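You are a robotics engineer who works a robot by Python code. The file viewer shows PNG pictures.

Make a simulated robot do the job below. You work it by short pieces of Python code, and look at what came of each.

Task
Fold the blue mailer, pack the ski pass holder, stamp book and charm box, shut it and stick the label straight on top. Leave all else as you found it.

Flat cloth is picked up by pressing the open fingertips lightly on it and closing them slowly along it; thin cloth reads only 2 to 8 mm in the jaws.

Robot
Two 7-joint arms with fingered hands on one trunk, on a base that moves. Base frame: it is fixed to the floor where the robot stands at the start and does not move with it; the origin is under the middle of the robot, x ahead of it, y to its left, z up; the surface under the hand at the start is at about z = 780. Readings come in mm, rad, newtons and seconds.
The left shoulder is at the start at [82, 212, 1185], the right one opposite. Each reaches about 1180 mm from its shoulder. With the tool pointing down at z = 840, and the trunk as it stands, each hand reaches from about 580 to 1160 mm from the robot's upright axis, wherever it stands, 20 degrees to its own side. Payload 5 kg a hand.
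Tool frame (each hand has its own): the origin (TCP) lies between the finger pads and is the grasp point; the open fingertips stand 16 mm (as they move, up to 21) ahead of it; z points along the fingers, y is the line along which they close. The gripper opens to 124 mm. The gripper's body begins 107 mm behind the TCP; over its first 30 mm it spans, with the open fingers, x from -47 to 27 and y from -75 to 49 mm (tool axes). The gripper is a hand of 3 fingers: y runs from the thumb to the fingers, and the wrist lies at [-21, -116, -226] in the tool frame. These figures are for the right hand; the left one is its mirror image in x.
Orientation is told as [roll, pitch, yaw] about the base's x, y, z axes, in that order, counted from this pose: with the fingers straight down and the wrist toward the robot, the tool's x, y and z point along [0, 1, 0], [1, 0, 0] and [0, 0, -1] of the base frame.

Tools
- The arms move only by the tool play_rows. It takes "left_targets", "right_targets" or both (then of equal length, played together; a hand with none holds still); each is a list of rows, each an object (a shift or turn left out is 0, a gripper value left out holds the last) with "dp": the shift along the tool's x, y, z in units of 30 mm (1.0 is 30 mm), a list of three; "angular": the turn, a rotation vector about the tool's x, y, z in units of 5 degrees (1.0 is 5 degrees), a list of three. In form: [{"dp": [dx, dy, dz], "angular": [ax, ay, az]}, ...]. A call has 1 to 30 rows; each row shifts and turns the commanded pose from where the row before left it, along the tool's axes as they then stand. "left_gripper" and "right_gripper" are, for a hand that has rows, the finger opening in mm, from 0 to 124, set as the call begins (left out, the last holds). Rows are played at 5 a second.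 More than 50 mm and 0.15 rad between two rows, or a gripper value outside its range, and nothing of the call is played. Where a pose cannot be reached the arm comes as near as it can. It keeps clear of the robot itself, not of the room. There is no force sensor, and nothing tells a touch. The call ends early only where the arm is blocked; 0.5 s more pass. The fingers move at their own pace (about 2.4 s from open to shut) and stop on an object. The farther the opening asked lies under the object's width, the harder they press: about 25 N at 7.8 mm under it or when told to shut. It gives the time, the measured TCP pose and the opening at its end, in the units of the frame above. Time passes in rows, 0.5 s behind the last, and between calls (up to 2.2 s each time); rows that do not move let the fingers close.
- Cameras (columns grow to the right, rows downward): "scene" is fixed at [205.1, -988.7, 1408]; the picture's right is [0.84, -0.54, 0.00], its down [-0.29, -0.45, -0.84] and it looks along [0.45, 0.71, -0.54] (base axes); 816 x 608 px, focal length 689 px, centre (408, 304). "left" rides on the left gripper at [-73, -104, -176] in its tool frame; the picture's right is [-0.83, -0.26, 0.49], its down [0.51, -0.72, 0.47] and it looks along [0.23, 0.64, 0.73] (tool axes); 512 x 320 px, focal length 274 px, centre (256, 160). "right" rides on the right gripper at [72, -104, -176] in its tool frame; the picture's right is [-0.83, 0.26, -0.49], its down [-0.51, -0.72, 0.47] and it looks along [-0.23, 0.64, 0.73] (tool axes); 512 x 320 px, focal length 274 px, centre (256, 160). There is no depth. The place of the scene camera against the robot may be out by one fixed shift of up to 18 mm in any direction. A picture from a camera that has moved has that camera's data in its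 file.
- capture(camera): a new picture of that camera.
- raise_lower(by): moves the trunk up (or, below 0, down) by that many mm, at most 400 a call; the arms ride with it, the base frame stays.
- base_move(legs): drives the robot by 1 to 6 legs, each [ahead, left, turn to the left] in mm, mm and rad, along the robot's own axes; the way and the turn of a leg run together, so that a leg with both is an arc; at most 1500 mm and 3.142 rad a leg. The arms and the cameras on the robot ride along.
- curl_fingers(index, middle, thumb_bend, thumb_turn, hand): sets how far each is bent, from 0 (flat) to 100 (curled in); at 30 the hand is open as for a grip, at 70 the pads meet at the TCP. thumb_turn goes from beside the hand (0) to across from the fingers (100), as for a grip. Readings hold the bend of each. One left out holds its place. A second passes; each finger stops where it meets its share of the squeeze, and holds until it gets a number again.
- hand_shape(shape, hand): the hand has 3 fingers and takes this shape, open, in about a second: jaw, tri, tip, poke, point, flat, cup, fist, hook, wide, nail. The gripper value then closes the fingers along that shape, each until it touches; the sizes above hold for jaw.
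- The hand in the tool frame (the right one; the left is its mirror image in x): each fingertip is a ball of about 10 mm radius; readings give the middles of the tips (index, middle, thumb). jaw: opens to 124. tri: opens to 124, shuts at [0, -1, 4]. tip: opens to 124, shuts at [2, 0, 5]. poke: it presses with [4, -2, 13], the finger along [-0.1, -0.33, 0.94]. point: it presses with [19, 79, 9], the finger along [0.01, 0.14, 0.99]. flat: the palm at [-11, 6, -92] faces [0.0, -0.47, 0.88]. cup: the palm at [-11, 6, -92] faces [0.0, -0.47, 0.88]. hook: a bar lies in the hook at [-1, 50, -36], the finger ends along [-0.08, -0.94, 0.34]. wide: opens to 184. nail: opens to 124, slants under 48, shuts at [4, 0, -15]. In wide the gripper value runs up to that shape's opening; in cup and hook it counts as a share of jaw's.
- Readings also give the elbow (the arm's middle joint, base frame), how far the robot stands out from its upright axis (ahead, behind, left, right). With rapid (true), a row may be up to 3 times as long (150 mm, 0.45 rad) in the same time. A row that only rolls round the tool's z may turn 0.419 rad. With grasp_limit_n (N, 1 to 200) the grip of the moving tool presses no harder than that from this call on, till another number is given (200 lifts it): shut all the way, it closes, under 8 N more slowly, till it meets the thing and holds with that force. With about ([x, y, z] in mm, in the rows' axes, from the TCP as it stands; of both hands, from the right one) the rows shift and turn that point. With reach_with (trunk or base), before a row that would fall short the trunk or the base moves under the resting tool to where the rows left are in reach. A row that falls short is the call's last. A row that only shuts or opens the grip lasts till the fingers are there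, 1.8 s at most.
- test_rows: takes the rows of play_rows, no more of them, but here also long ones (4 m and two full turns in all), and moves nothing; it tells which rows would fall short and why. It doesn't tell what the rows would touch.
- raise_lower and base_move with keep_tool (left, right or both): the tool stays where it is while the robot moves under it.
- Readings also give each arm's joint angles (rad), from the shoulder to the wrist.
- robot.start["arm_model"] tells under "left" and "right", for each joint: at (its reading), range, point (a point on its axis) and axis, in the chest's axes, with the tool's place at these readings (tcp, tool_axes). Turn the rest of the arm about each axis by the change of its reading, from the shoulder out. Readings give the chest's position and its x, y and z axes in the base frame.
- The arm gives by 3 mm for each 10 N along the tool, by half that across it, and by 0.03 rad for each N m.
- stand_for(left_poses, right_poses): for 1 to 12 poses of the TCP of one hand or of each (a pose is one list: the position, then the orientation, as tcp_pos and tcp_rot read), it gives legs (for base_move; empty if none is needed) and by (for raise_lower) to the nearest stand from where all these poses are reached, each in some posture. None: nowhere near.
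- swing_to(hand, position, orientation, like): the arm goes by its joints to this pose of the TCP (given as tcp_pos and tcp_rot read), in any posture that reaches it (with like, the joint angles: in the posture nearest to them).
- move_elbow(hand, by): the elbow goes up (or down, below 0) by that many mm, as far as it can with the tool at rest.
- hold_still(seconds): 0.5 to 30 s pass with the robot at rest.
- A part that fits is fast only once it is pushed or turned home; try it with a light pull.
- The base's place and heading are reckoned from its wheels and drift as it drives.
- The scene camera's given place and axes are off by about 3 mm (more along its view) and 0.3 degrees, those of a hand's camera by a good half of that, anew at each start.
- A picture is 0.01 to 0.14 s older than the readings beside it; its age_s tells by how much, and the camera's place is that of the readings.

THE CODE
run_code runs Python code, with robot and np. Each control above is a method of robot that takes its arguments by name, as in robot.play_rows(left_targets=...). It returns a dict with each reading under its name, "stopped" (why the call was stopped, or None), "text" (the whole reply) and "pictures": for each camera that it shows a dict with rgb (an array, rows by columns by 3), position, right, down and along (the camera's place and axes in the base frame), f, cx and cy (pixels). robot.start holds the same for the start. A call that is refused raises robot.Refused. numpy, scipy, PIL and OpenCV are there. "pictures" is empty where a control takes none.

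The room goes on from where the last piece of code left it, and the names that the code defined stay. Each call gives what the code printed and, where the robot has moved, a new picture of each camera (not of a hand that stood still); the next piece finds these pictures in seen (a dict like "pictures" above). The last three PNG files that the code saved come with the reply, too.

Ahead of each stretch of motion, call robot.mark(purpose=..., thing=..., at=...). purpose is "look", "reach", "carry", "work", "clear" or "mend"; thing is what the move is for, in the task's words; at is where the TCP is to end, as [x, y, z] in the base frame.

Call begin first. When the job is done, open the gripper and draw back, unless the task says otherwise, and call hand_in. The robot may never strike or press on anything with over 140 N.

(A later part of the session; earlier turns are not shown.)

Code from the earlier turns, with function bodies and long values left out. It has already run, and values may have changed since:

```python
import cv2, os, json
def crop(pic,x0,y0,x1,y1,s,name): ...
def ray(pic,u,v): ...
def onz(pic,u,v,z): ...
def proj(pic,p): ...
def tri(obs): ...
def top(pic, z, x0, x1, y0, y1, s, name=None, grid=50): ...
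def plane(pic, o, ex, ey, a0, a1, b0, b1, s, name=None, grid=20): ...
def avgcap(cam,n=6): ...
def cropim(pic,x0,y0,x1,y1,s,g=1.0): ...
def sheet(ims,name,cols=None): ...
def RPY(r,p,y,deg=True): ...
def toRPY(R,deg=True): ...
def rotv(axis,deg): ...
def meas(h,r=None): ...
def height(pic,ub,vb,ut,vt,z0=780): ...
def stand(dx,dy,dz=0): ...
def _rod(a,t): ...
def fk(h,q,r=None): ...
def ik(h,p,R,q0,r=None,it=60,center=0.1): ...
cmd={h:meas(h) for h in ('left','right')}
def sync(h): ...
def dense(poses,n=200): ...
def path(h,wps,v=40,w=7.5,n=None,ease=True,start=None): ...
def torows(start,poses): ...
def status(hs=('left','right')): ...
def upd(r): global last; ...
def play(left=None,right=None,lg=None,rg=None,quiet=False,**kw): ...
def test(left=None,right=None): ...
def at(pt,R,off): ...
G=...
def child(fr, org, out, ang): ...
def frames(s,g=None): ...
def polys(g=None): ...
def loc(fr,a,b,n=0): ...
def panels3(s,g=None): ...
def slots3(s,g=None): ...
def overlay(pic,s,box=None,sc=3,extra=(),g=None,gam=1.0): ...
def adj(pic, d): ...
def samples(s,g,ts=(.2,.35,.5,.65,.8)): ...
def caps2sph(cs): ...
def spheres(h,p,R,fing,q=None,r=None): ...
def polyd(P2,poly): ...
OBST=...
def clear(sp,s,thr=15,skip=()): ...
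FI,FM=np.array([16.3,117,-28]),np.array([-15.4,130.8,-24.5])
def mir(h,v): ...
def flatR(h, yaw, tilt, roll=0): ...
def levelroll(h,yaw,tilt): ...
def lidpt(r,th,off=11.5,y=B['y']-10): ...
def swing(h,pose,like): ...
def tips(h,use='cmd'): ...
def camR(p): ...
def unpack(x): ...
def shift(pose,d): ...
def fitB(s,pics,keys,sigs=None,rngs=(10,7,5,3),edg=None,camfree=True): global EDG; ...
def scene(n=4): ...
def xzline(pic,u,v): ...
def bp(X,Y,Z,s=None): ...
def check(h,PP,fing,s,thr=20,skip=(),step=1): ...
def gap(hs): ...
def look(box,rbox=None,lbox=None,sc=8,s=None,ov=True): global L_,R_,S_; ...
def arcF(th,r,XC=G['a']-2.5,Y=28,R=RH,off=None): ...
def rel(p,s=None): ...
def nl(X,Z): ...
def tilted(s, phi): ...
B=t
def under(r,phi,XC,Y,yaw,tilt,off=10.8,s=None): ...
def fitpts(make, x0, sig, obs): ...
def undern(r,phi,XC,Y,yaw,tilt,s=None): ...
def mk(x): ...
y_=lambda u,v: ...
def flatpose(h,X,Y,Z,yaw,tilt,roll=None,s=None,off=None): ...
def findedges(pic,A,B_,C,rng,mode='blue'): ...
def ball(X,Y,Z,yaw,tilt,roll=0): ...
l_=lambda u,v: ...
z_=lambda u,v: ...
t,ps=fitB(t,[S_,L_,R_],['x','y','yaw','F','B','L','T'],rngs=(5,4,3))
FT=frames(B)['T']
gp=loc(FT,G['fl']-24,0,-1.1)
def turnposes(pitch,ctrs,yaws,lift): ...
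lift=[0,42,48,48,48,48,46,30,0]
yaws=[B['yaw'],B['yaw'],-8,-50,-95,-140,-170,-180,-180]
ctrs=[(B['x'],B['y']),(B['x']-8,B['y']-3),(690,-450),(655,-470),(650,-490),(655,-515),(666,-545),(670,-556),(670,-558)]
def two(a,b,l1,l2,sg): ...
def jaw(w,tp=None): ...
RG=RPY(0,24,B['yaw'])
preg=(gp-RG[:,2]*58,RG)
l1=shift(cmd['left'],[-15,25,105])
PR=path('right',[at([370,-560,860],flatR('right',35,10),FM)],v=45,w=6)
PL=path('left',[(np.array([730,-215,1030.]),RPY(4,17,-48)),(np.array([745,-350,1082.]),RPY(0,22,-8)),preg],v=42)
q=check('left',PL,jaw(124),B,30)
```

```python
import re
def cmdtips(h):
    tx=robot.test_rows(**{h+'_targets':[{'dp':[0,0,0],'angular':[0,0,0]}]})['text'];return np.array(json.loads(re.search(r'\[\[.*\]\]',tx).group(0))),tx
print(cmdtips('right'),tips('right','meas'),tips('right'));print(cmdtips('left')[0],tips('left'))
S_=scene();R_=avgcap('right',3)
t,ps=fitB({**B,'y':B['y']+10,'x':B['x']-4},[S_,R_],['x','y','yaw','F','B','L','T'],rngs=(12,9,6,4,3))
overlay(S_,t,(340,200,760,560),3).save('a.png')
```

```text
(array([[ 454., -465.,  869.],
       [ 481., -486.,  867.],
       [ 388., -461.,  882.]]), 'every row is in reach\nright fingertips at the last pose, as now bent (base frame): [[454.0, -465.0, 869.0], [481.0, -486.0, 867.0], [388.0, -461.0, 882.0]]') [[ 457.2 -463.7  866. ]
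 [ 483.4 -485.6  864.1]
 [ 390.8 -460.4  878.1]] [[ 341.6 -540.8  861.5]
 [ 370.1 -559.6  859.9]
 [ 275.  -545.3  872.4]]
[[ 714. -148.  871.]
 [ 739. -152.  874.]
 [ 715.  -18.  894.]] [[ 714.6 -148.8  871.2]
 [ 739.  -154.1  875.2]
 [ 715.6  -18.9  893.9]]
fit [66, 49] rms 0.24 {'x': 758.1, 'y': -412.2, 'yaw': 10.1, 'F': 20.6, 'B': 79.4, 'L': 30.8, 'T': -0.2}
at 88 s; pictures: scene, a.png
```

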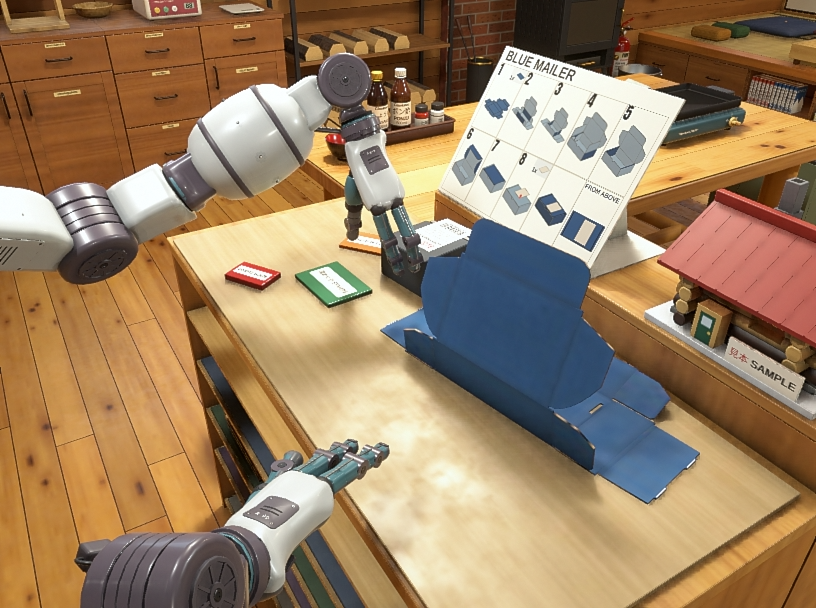

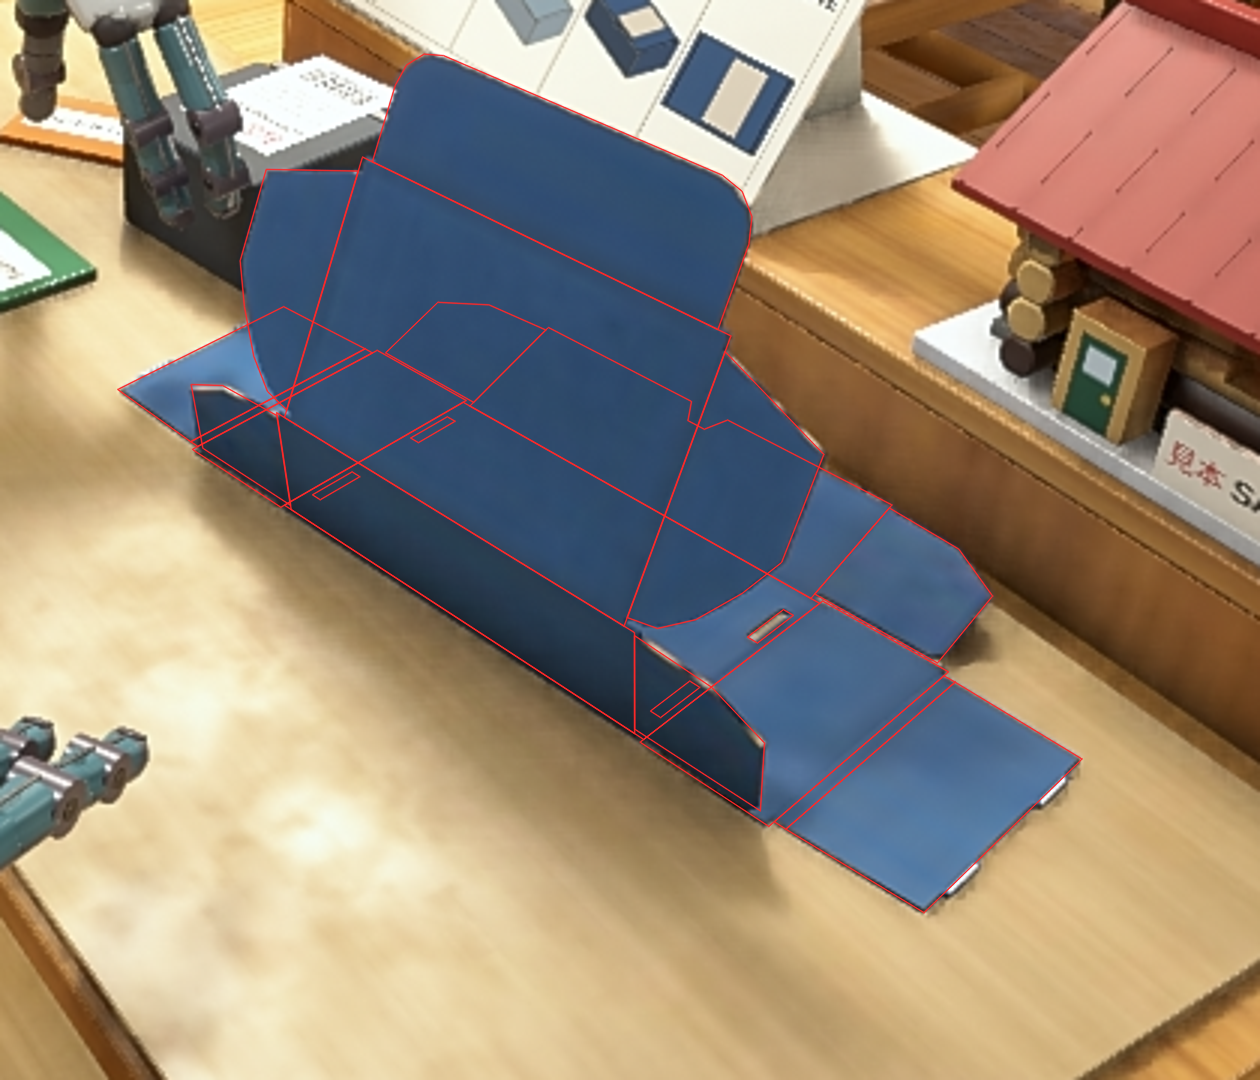

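```python
def resync(h):
    p,R=meas(h);d=(cmdtips(h)[0]-tips(h,'meas')).mean(0);cmd[h]=(p+d,R);print('resync',h,d)
def ok(h,l):
    if not l:return True
    k=int(np.ceil(len(l)/30));ll=l[k-1::k]
    if len(l)%k: ll=ll+[l[-1]]
    tx=robot.test_rows(**{h+'_targets':torows(cmd[h],ll)})['text']
    if 'every row is in reach' not in tx: print(h,tx);return False
    return True
def go(left=None,right=None,**kw):
    if ok('left',left) and ok('right',right):
        r=play(left=left,right=right,**kw)
        if 'short' in r['text']:print([l for l in r['text'].split('\n') if 'short' in l])
        return r
    raise RuntimeError('not in reach; nothing played')
resync('right')
B.update({k:t[k] for k in ('x','y','yaw','F','B','L','T')})
FT=frames(B)['T'];gp=loc(FT,G['fl']-25,4,-1.1)
RG=RPY(0,23,B['yaw']);grip=(gp,RG);preg=(gp-RG[:,2]*55,RG)
PL=path('left',[(np.array([728,-205,1020.]),RPY(4,16,-50)),(np.array([742,-335,1076.]),RPY(0,21,-8)),preg],v=42)
PR=path('right',[at([425,-670,862],flatR('right',46,10),FM)],v=40,w=6)
check('left',PL,jaw(100),B,20);check('right',PR,'flat',B,20)
go(left=PL,right=PR,lg=50)
S_=scene();L_=avgcap('left',3)
overlay(S_,B,(380,100,700,420),4,[(t_,9) for t_ in tips('left','meas')]).save('a.png');overlay(L_,B,None,2.4,[(t_,9) for t_ in tips('left','meas')]).save('b.png')
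```

```text
resync right [-2.8 -0.8  3.3]
11 [ 739.2 -314.1 1074.3] 4.0 {}
12 [ 742.4 -338.1 1075.9] 5.3 {}
13 [ 747.1 -365.1 1071. ] 4.0 {}
14 [ 753.1 -394.7 1060.5] 1.0 {}
0 [ 365.8 -549.   805.5] 20.2 {}
1 [ 359.7 -584.6  804.2] 4.9 {}
left tcp [ 756.  -405.8 1056. ] rpy [ 0.  22.7  9.7] | off cmd [0.  2.7 1.3] [ 0.1 -0.3 -0.3] | open 47.7 jaw [53.0, 54.0, 54.0, 100.0]
   tips [[-7.8, 35.3, 5.0], [15.2, 34.1, 5.1], [0.1, -36.2, 3.2]] -> [[787.5, -408.3, 1037.8], [782.5, -385.8, 1038.1], [721.8, -411.6, 1067.0]] q [2.009, 0.173, -1.031, 1.04, 0.993, -1.803, 0.878] elbow [412.5, -126.6, 1155.9]
right tcp [ 329.2 -742.4  796.5] rpy [  0.1 -18.   46.3] | off cmd [-3.6  0.9 -1.8] [0.1 0.1 0.3] | open 0.3 flat [0.0, 0.0, 70.0, 0.0]
   tips [[16.6, 119.6, -29.7], [-15.1, 131.1, -24.3], [51.1, 68.6, -57.7]] -> [[389.5, -655.4, 861.7], [421.1, -668.1, 860.1], [325.1, -672.9, 872.7]] q [-0.318, 1.121, 0.52, 2.26, 1.667, -0.625, -0.707] elbow [-189.9, -1038.2, 1038.9]
at 92 s; pictures: scene, right, left, a.png, b.png
```

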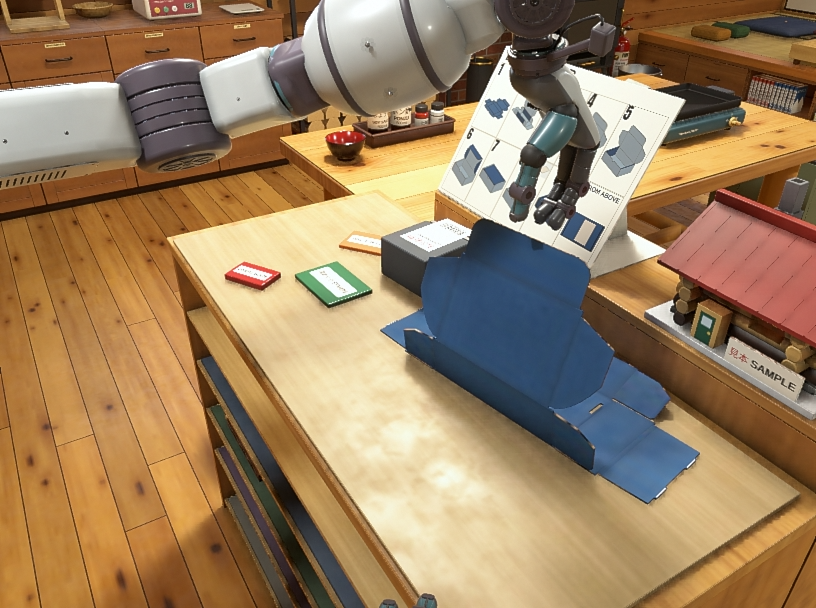

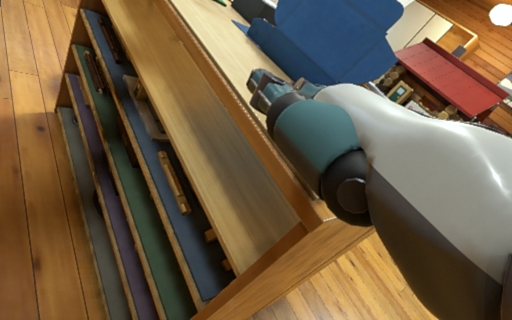

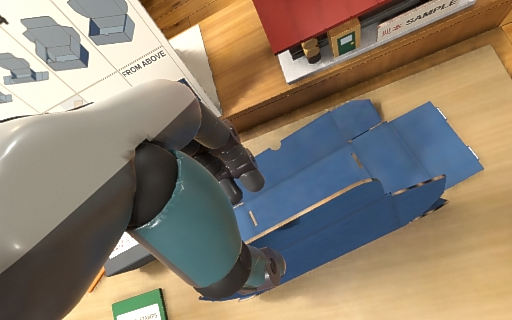

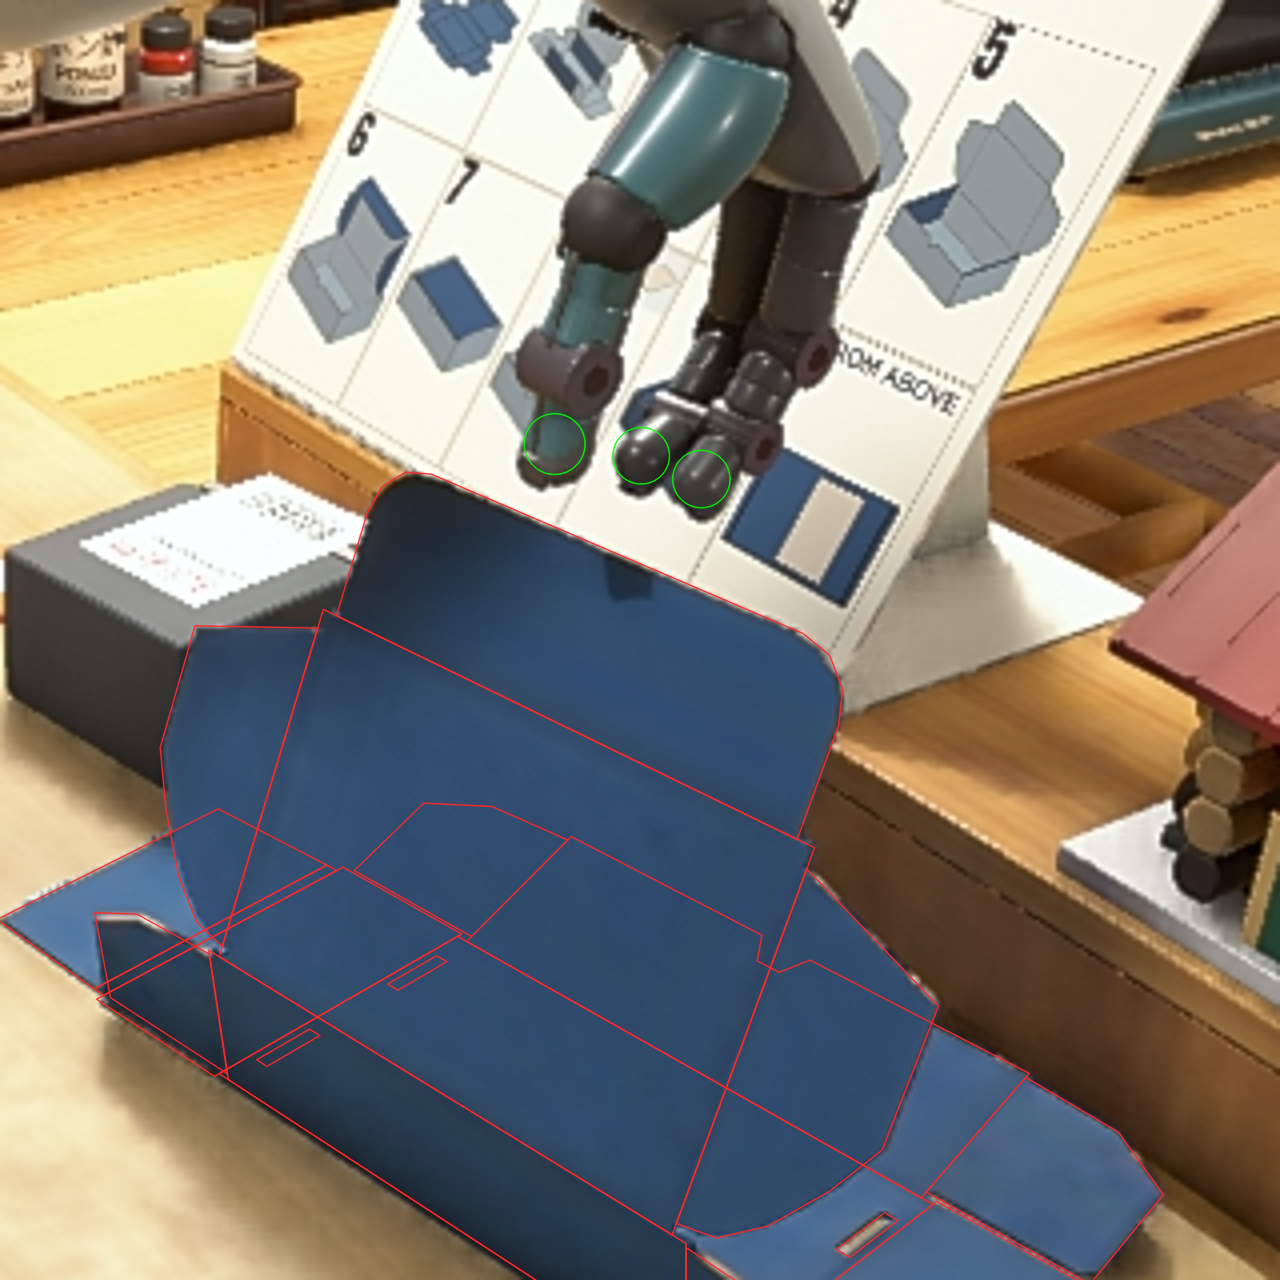

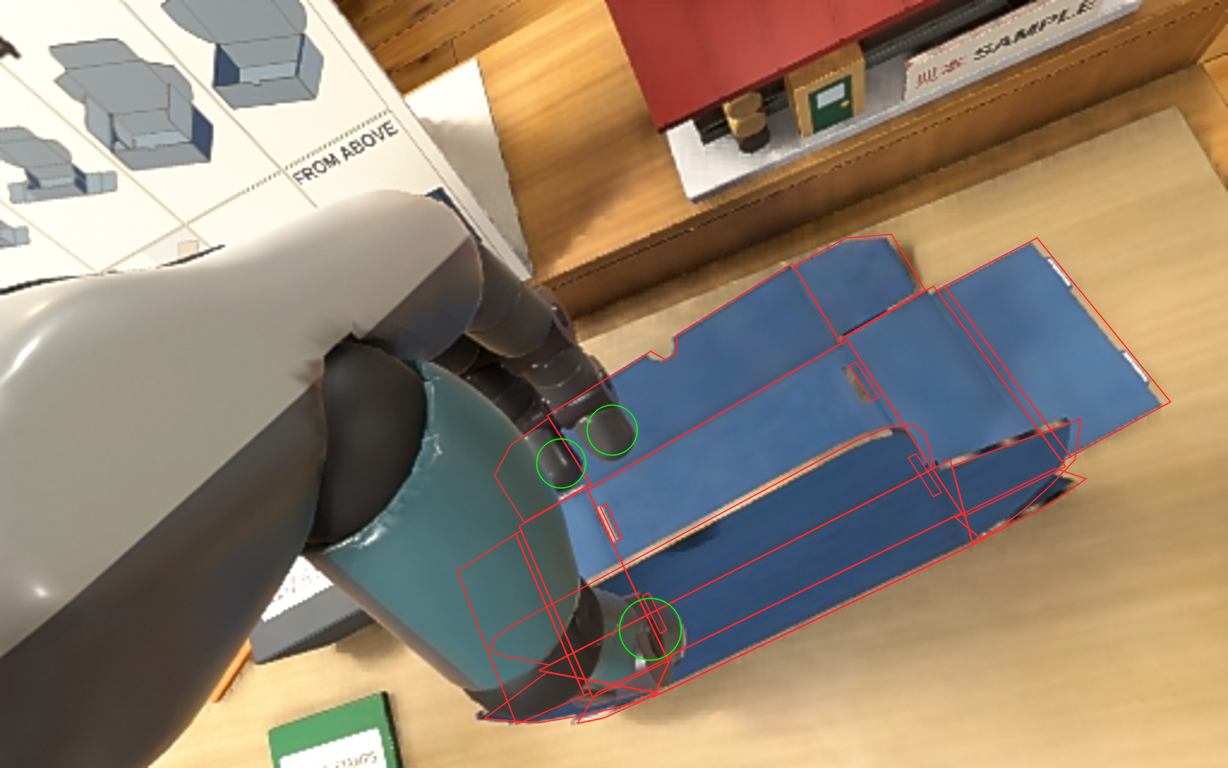

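```python
status()
print(B)
print(G)
import inspect
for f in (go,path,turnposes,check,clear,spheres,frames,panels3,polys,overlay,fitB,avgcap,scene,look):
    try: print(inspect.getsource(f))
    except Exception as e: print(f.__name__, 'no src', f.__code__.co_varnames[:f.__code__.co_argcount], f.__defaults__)
```

```text
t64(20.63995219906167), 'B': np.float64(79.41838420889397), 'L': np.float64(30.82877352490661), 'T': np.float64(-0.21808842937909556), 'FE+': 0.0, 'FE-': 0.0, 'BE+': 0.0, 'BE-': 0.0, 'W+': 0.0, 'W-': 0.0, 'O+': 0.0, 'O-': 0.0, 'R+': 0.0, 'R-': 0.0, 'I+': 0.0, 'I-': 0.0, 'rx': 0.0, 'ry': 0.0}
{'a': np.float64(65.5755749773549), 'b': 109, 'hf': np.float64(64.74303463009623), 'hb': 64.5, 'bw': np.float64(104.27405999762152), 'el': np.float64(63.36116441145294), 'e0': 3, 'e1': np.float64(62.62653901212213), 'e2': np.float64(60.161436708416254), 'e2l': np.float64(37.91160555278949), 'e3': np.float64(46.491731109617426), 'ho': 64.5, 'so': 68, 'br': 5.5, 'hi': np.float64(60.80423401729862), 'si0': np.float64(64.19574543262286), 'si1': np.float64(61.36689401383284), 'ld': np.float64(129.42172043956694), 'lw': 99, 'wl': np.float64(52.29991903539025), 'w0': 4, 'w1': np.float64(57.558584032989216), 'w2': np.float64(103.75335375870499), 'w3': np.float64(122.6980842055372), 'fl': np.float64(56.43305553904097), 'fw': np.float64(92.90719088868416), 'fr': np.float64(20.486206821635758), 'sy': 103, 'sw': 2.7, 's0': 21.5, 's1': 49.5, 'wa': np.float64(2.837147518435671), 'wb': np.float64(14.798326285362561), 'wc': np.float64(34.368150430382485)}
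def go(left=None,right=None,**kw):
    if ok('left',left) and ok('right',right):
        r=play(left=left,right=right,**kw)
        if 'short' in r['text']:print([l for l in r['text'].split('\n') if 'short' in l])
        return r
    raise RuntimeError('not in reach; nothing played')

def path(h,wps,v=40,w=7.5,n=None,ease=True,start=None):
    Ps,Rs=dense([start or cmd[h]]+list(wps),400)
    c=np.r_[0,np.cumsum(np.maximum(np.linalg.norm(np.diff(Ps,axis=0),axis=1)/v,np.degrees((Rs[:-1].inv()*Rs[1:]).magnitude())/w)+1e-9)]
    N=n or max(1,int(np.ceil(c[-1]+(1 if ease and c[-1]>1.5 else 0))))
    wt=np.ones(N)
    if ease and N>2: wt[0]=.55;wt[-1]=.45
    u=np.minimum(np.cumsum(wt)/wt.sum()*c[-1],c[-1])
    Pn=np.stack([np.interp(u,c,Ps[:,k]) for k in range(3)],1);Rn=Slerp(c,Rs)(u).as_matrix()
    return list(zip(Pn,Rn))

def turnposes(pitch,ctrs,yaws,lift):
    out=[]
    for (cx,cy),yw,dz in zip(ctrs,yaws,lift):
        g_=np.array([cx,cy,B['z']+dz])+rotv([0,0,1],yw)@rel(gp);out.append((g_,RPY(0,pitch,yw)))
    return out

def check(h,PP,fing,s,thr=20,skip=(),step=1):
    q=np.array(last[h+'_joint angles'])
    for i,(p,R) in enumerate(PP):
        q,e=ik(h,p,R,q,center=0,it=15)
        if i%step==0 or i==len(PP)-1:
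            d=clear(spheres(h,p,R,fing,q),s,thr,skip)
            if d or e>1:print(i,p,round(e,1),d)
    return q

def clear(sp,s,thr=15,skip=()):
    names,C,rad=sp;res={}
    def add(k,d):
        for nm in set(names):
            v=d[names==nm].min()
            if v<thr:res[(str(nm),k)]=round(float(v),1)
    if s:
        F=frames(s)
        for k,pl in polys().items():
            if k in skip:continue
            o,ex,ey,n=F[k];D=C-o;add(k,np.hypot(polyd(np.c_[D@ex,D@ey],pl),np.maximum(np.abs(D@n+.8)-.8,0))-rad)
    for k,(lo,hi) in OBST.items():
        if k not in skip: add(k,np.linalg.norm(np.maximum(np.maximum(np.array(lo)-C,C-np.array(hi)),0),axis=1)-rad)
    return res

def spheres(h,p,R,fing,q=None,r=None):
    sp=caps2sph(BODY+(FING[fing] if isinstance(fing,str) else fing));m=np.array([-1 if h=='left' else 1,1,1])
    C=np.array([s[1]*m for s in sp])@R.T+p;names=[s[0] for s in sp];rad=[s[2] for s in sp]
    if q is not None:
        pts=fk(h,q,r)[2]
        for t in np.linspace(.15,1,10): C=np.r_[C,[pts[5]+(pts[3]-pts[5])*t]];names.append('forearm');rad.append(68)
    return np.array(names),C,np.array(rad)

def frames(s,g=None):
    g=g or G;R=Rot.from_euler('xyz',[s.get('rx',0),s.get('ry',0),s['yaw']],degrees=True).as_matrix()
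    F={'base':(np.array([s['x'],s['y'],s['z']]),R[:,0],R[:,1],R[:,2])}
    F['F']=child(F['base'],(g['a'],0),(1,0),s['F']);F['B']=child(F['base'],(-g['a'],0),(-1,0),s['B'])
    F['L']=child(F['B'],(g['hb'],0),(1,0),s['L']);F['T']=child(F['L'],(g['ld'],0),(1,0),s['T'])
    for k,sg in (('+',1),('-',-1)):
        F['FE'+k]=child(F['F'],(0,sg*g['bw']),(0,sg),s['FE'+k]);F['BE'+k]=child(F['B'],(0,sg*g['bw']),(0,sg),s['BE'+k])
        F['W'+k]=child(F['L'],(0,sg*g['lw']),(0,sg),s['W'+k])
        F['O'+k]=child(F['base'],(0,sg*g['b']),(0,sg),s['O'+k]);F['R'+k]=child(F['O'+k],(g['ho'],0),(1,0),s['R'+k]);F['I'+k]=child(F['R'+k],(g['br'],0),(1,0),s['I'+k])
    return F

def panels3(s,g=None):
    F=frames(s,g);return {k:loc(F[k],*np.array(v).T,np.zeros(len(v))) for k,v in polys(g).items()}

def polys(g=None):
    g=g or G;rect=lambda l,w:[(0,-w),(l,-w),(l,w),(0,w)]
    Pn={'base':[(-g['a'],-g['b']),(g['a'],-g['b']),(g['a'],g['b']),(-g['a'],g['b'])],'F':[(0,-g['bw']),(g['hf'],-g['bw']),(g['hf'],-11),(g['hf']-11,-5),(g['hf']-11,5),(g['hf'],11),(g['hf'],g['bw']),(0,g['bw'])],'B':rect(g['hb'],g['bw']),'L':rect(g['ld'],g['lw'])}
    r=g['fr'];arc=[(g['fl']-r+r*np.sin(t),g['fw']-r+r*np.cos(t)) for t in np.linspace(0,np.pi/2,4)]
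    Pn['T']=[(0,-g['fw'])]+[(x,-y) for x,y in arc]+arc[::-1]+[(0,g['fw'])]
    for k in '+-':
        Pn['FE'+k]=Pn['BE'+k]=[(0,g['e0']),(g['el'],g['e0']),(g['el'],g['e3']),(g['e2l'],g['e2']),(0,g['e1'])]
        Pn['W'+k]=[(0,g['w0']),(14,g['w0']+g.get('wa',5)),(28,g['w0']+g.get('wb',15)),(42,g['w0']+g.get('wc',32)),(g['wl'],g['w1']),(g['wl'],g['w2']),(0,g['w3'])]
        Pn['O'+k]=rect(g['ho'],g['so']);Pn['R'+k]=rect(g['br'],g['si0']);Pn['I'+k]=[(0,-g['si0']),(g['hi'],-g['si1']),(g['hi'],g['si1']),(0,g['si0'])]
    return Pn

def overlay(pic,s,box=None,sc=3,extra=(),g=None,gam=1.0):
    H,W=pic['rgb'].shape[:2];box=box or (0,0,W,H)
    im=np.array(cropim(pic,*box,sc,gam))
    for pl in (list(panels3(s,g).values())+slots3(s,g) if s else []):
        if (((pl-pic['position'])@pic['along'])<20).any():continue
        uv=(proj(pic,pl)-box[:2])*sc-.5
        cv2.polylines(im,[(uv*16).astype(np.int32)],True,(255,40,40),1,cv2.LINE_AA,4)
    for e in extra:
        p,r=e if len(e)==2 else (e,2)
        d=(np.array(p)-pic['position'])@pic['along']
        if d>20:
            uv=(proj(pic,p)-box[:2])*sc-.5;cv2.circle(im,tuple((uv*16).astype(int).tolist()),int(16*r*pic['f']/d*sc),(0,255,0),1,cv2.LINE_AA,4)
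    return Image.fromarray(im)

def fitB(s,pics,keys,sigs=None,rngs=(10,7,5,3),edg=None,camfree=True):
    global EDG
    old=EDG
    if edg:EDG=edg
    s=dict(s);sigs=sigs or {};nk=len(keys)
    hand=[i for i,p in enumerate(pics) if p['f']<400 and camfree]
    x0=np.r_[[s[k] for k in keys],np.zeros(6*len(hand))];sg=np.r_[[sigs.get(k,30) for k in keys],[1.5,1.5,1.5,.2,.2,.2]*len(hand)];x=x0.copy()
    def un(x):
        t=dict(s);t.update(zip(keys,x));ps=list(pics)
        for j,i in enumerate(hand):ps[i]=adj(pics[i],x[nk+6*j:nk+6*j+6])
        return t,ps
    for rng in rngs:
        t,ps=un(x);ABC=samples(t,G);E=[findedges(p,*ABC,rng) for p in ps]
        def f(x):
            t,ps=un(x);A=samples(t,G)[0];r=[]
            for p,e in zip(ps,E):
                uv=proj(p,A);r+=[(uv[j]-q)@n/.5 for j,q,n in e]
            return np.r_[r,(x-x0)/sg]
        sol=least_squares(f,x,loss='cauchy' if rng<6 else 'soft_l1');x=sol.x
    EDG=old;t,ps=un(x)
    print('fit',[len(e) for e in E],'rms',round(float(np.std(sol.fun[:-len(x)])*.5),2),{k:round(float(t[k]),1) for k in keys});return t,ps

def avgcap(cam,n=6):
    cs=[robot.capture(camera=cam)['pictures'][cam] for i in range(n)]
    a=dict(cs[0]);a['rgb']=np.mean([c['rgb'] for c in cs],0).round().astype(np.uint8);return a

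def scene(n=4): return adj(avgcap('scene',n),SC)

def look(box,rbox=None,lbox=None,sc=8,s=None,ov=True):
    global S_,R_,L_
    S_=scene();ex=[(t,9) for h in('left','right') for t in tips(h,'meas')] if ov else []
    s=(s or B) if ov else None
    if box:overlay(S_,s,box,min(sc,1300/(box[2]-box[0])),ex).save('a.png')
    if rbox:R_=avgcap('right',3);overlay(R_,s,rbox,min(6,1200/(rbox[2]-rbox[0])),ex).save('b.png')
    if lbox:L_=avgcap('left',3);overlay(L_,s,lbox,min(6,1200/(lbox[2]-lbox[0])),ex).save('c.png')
at 92 s; pictures: none, as the robot has not moved
```

```python
status()
print({k:round(float(v),1) for k,v in B.items()})
S_=scene();overlay(S_,B,None,1.6).save('a.png')
L_=avgcap('left',3);overlay(L_,B,None,2.2,[(t,9) for t in tips('left','meas')]).save('b.png')
R_=avgcap('right',3);overlay(R_,B,None,2.2,[(t,9) for t in tips('right','meas')]).save('c.png')
```

```text
left tcp [ 756.  -405.8 1056. ] rpy [ 0.  22.7  9.7] | off cmd [0.  2.7 1.3] [ 0.1 -0.3 -0.3] | open 47.7 jaw [53.0, 54.0, 54.0, 100.0]
   tips [[-7.8, 35.3, 5.0], [15.2, 34.1, 5.1], [0.1, -36.2, 3.2]] -> [[787.5, -408.3, 1037.8], [782.5, -385.8, 1038.1], [721.8, -411.6, 1067.0]] q [2.009, 0.173, -1.031, 1.04, 0.993, -1.803, 0.878] elbow [412.5, -126.6, 1155.9]
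right tcp [ 329.2 -742.4  796.5] rpy [  0.1 -18.   46.3] | off cmd [-3.6  0.9 -1.8] [0.1 0.1 0.3] | open 0.3 flat [0.0, 0.0, 70.0, 0.0]
   tips [[16.6, 119.6, -29.7], [-15.1, 131.1, -24.3], [51.1, 68.6, -57.7]] -> [[389.5, -655.4, 861.7], [421.1, -668.1, 860.1], [325.1, -672.9, 872.7]] q [-0.318, 1.121, 0.52, 2.26, 1.667, -0.625, -0.707] elbow [-189.9, -1038.2, 1038.9]
{'x': 758.1, 'y': -412.2, 'z': 789.3, 'yaw': 10.1, 'F': 20.6, 'B': 79.4, 'L': 30.8, 'T': -0.2, 'FE+': 0.0, 'FE-': 0.0, 'BE+': 0.0, 'BE-': 0.0, 'W+': 0.0, 'W-': 0.0, 'O+': 0.0, 'O-': 0.0, 'R+': 0.0, 'R-': 0.0, 'I+': 0.0, 'I-': 0.0, 'rx': 0.0, 'ry': 0.0}
at 92 s; pictures: a.png, b.png, c.png
```

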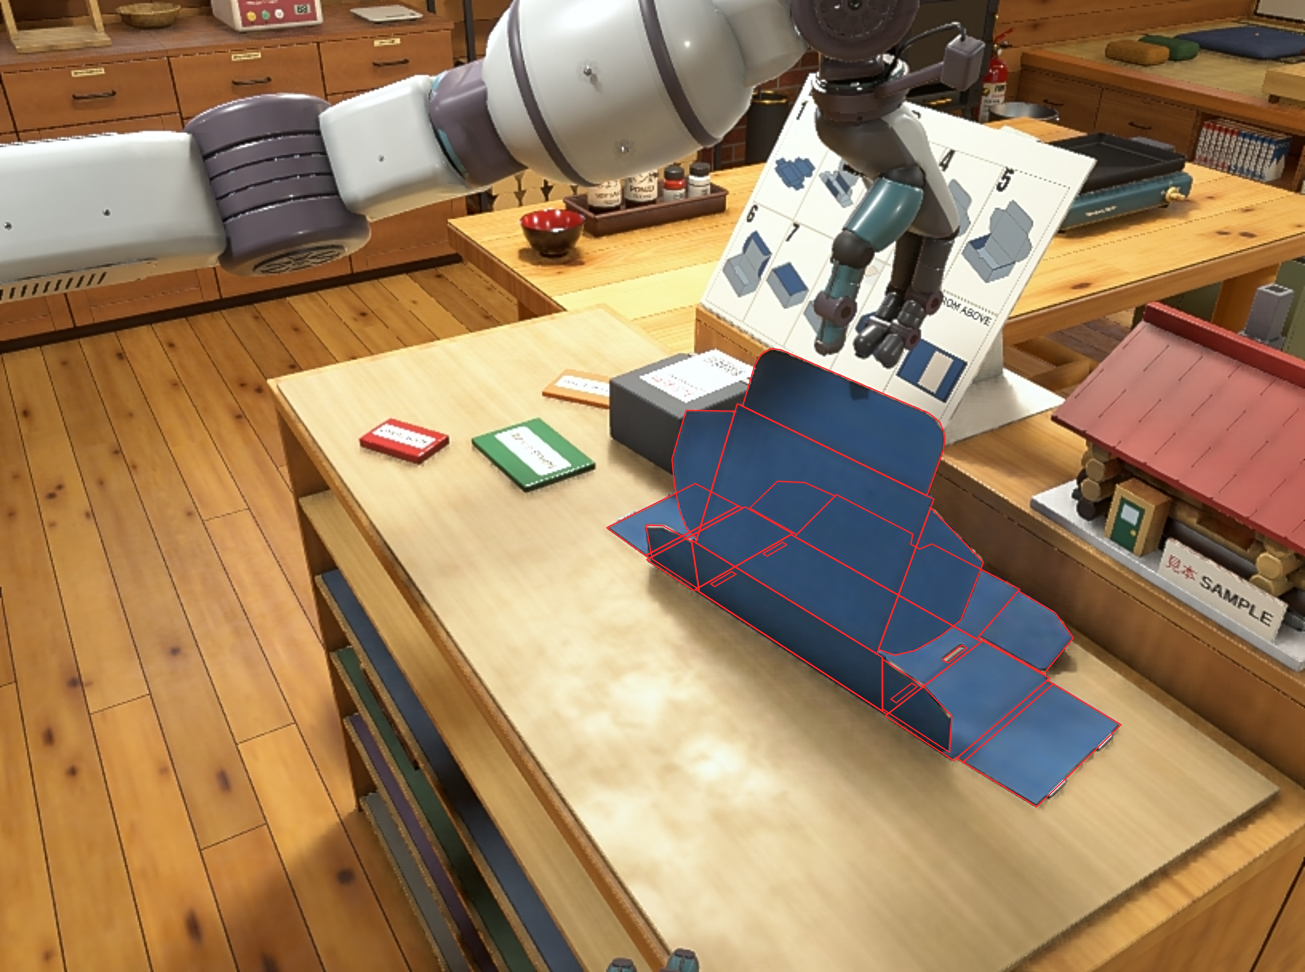

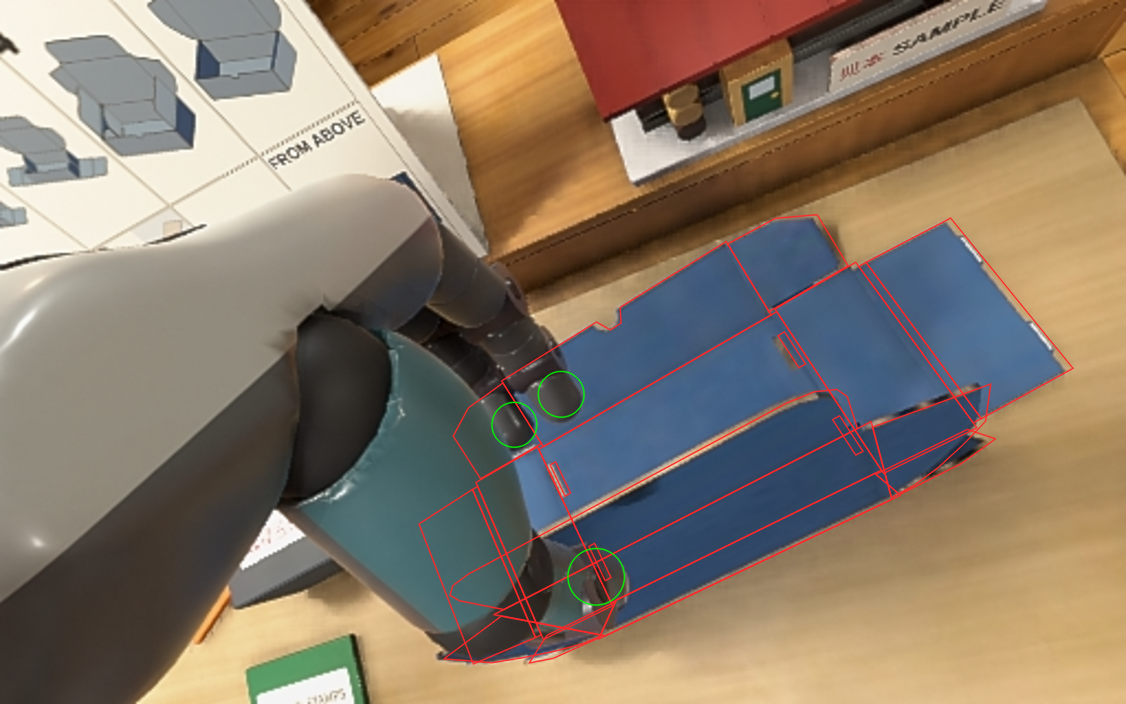

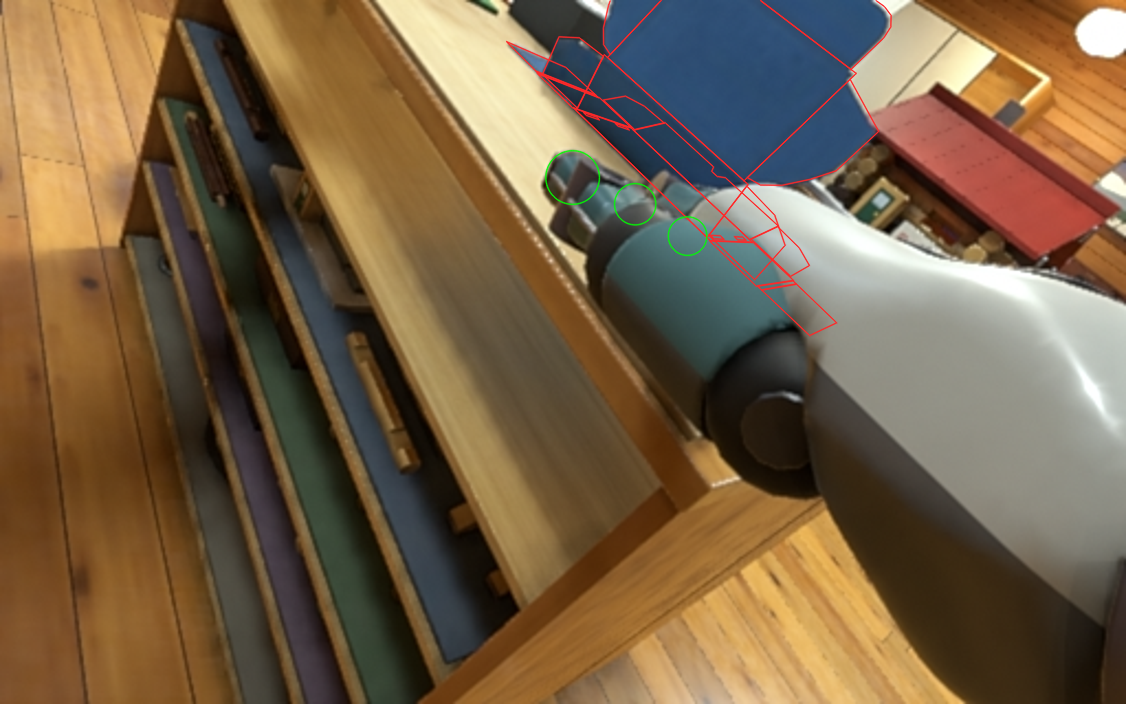

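```python
print(gp,toRPY(RG),cmd['left'][0],toRPY(cmd['left'][1]), rel(gp))
Fr=frames(B);o,ex,ey,n=Fr['T'];print('gp in flap',(gp-o)@ex,(gp-o)@ey,(gp-o)@n, 'flap dir',ex)
print(OBST)
ctrs=[(B['x'],B['y']),(B['x']-8,B['y']-3),(690,-450),(655,-470),(650,-490),(655,-515),(666,-545),(670,-556),(670,-558)]
yaws=[B['yaw'],B['yaw'],-8,-50,-95,-140,-170,-180,-180];lift=[0,42,48,48,48,48,46,30,0]
TP=turnposes(23,ctrs,yaws,lift)
for p,R in TP: print(p.round(),np.round(toRPY(R)))
PP=path('left',TP[1:],v=35,w=7.5,start=TP[0]);print(len(PP))
def boxclear(s,thr=25):
    P=panels3(s);out={}
    for k,pl in P.items():
        pts=np.concatenate([np.linspace(pl[i],pl[(i+1)%len(pl)],8) for i in range(len(pl))])
        for ob,(lo,hi) in OBST.items():
            d=np.linalg.norm(np.maximum(np.maximum(np.array(lo)-pts,pts-np.array(hi)),0),axis=1).min()
            if d<thr: out[(k,ob)]=round(float(d))
    return out
for p,R in PP[::2]:
    yw=toRPY(R)[2];c=p-rotv([0,0,1],yw)@rel(gp);s=dict(B,x=c[0],y=c[1],z=c[2],yaw=yw)
    print(round(yw),c.round(),{k:v for k,v in boxclear(s).items() if k[1] not in('mat','table')})
```

```text
[ 734.8 -412.2 1004. ] [ 0.  23.  10.1] [ 756.  -408.5 1054.7] [-0.  23.  10.1] [-22.9   4.  214.7]
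gp in flap 31.433055539040954 3.9999999999999925 -1.0999999999999475 flap dir [0.3 0.1 0.9]
{'mat': ((453, -738, 700), (920, 300, 787.8)), 'table': ((446, -765, 0), (945, 320, 780)), 'riser': ((935, -768, 700), (1200, 100, 862)), 'disp': ((770, -145, 700), (900, -15, 857)), 'cabin': ((944, -720, 800), (1200, -420, 1060)), 'board': ((945, -290, 800), (1200, 100, 1100))}
[ 735. -412. 1004.] [ 0. 23. 10.]
[ 727. -415. 1046.] [ 0. 23. 10.]
[ 668. -443. 1052.] [ 0. 23. -8.]
[ 643. -450. 1052.] [ -0.  23. -50.]
[ 656. -468. 1052.] [  0.  23. -95.]
[ 675. -503. 1052.] [   0.   23. -140.]
[ 689. -545. 1050.] [   0.   23. -170.]
[ 693. -560. 1034.] [   0.   23. -180.]
[ 693. -562. 1004.] [   0.   23. -180.]
29
10 [ 757. -413.  808.] {('I+', 'disp'): 21}
1 [ 718. -434.  836.] {}
-14 [ 683. -454.  837.] {}
-29 [ 668. -461.  837.] {}
-43 [ 658. -467.  837.] {}
-58 [ 653. -474.  837.] {}
-73 [ 651. -480.  837.] {}
-88 [ 650. -487.  837.] {}
-102 [ 650. -493.  837.] {}
-117 [ 651. -501.  837.] {}
-132 [ 653. -509.  837.] {}
-146 [ 657. -520.  837.] {}
-161 [ 662. -535.  836.] {}
-176 [ 669. -553.  829.] {}
180 [ 670. -558.  789.] {}
at 92 s; pictures: none, as the robot has not moved
```

```python
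robot.mark(purpose='reach',thing='blue mailer (lid flap)',at=[float(v) for v in gp])
P=path('left',[grip],v=22)
go(left=P,lg=34,quiet=True)
go(left=[grip]*3,lg=0,grasp_limit_n=15)
look((350,170,750,530),None,(100,60,512,320))
```

```text
left tcp [ 735.6 -410.8 1002.8] rpy [ 0.  22.8  9.8] | off cmd [ 0.8  1.4 -1.2] [ 0.  -0.2 -0.3] | open 0.3 jaw [71.0, 71.0, 69.0, 100.0]
   tips [[-9.1, 4.9, 4.6], [15.6, 7.5, 4.3], [-0.3, -12.1, 2.6]] -> [[739.8, -419.3, 996.7], [738.1, -394.5, 995.9], [723.7, -413.2, 1005.1]] q [1.953, 0.229, -1.11, 1.159, 1.033, -1.752, 0.963] elbow [405.9, -98.1, 1131.2]
at 95 s; pictures: scene, left, a.png, c.png
```

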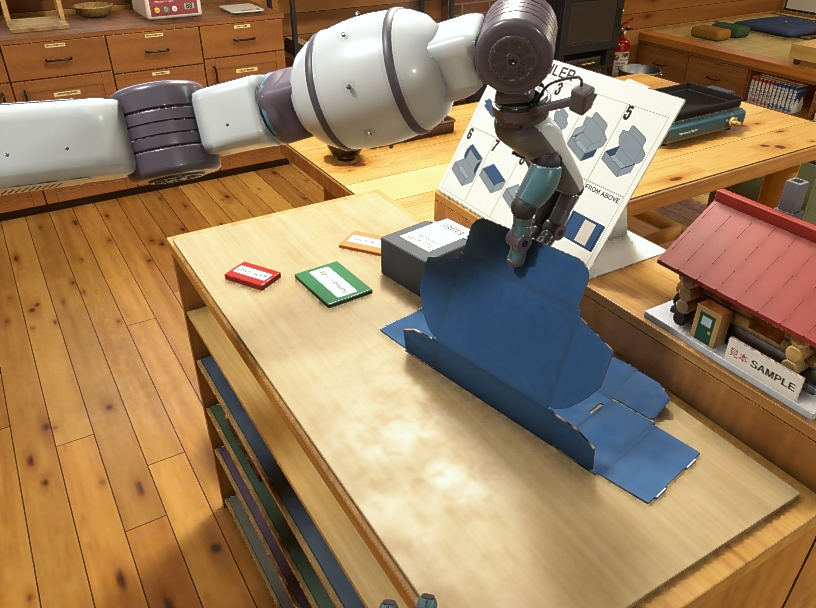

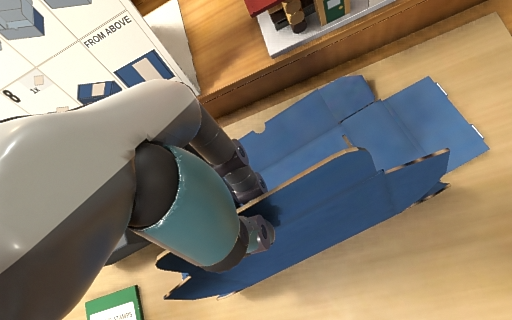

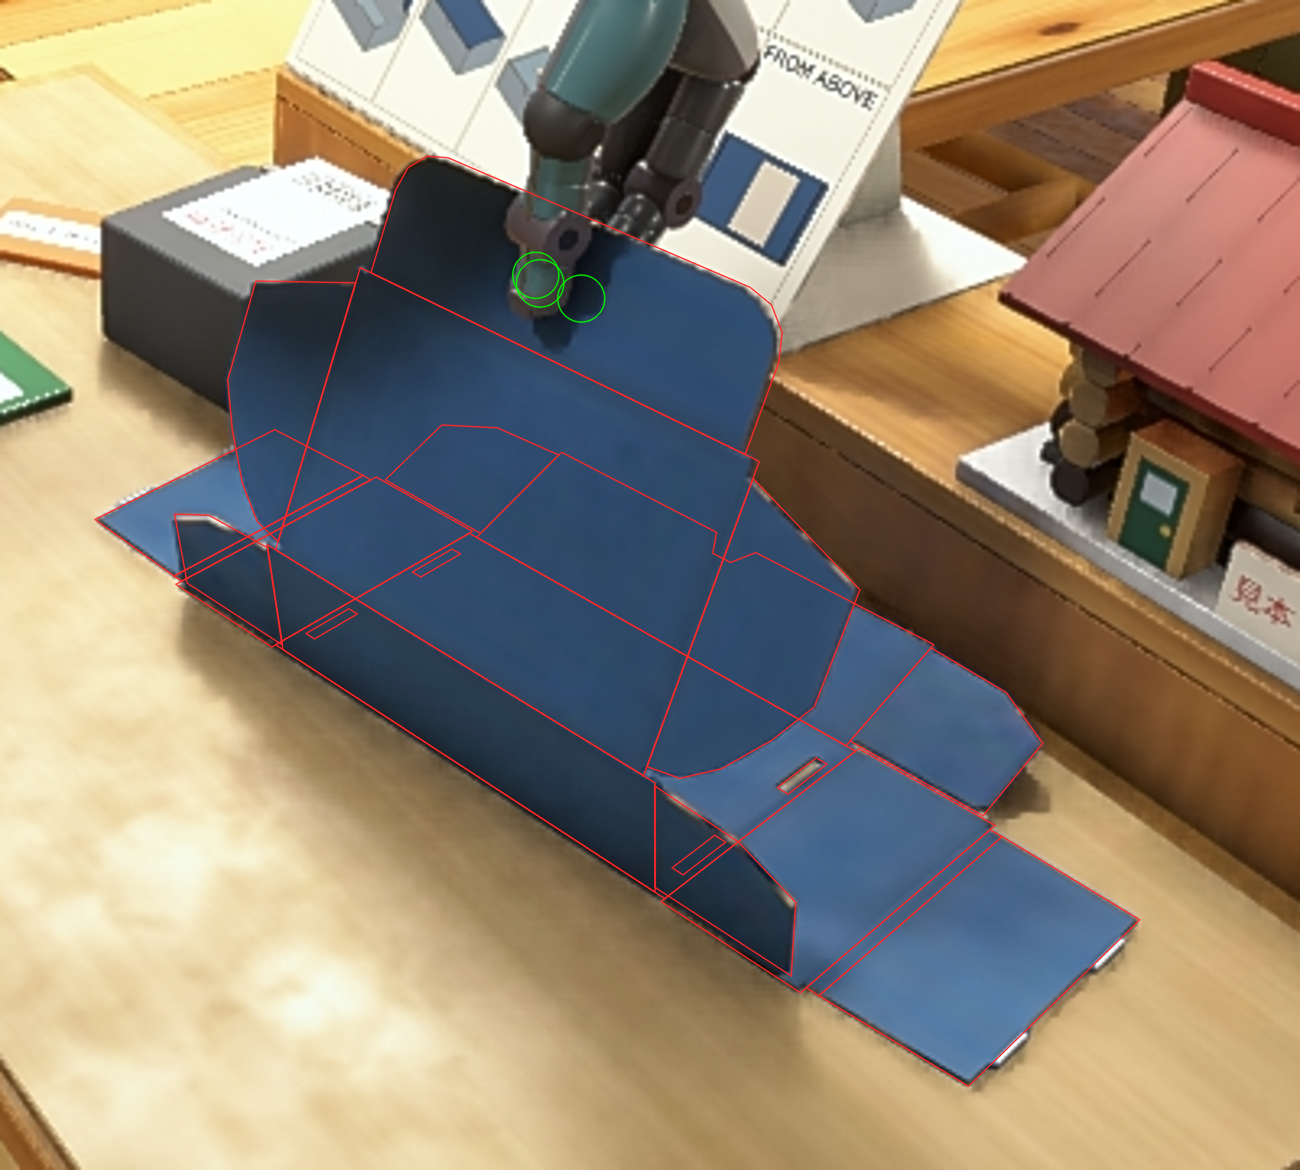

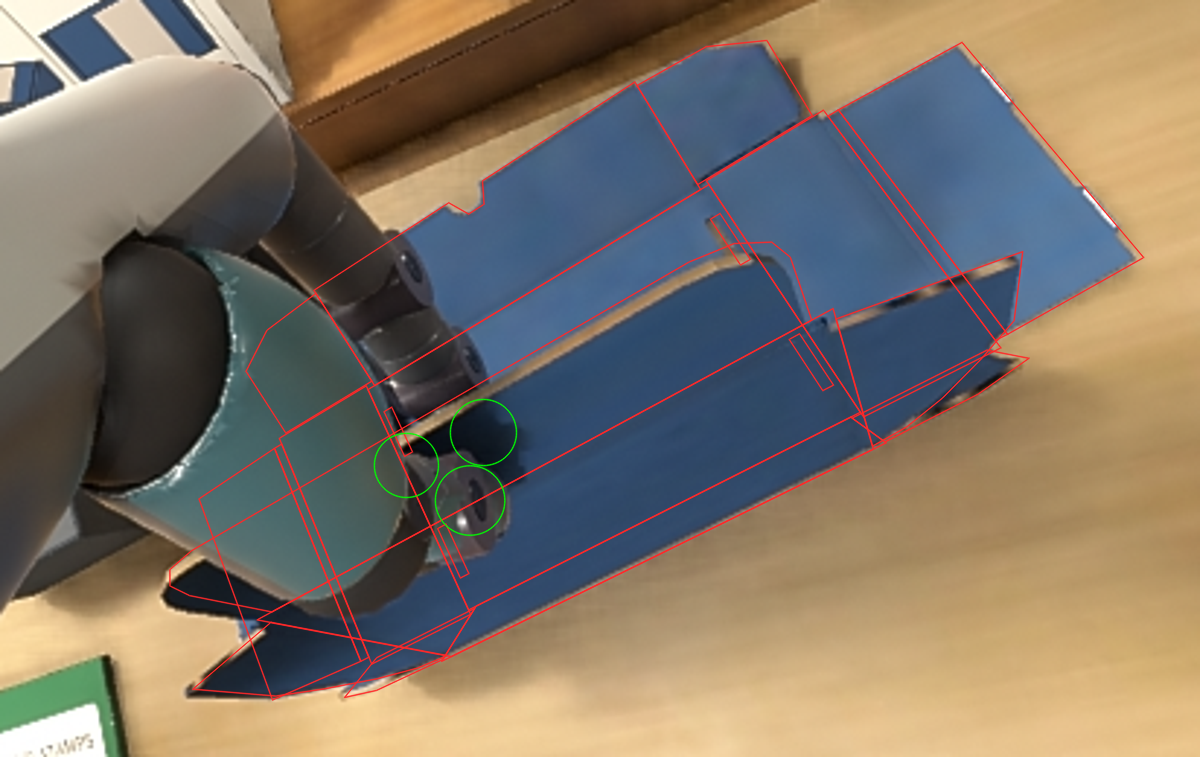

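```python
robot.mark(purpose='carry',thing='blue mailer',at=[693.,-562.,1004.])
P=path('left',TP[1:3],v=22,w=6)
go(left=P)
def hang(s0=None):
    p,R=meas('left');yw=toRPY(R)[2];c=p-rotv([0,0,1],yw)@REL;return dict(s0 or B,x=c[0],y=c[1],z=c[2],yaw=yw)
REL=rel(gp)
H=hang();look((300,170,750,560),None,(100,0,512,320),s=H)
```

```text
left tcp [ 666.9 -441.1 1052.2] rpy [-0.1 22.8 -8.3] | off cmd [-1.   1.8  0.2] [-0.1 -0.2 -0.3] | open 0.2 jaw [71.0, 71.0, 69.0, 100.0]
   tips [[-7.9, 5.8, 3.7], [15.1, 7.5, 3.1], [-0.3, -12.1, 2.6]] -> [[669.6, -449.5, 1046.6], [674.7, -427.0, 1046.4], [654.8, -439.6, 1054.5]] q [1.981, 0.251, -1.086, 1.347, 1.136, -1.81, 0.812] elbow [404.2, -85.9, 1136.7]
at 97 s; pictures: scene, left, a.png, c.png
```

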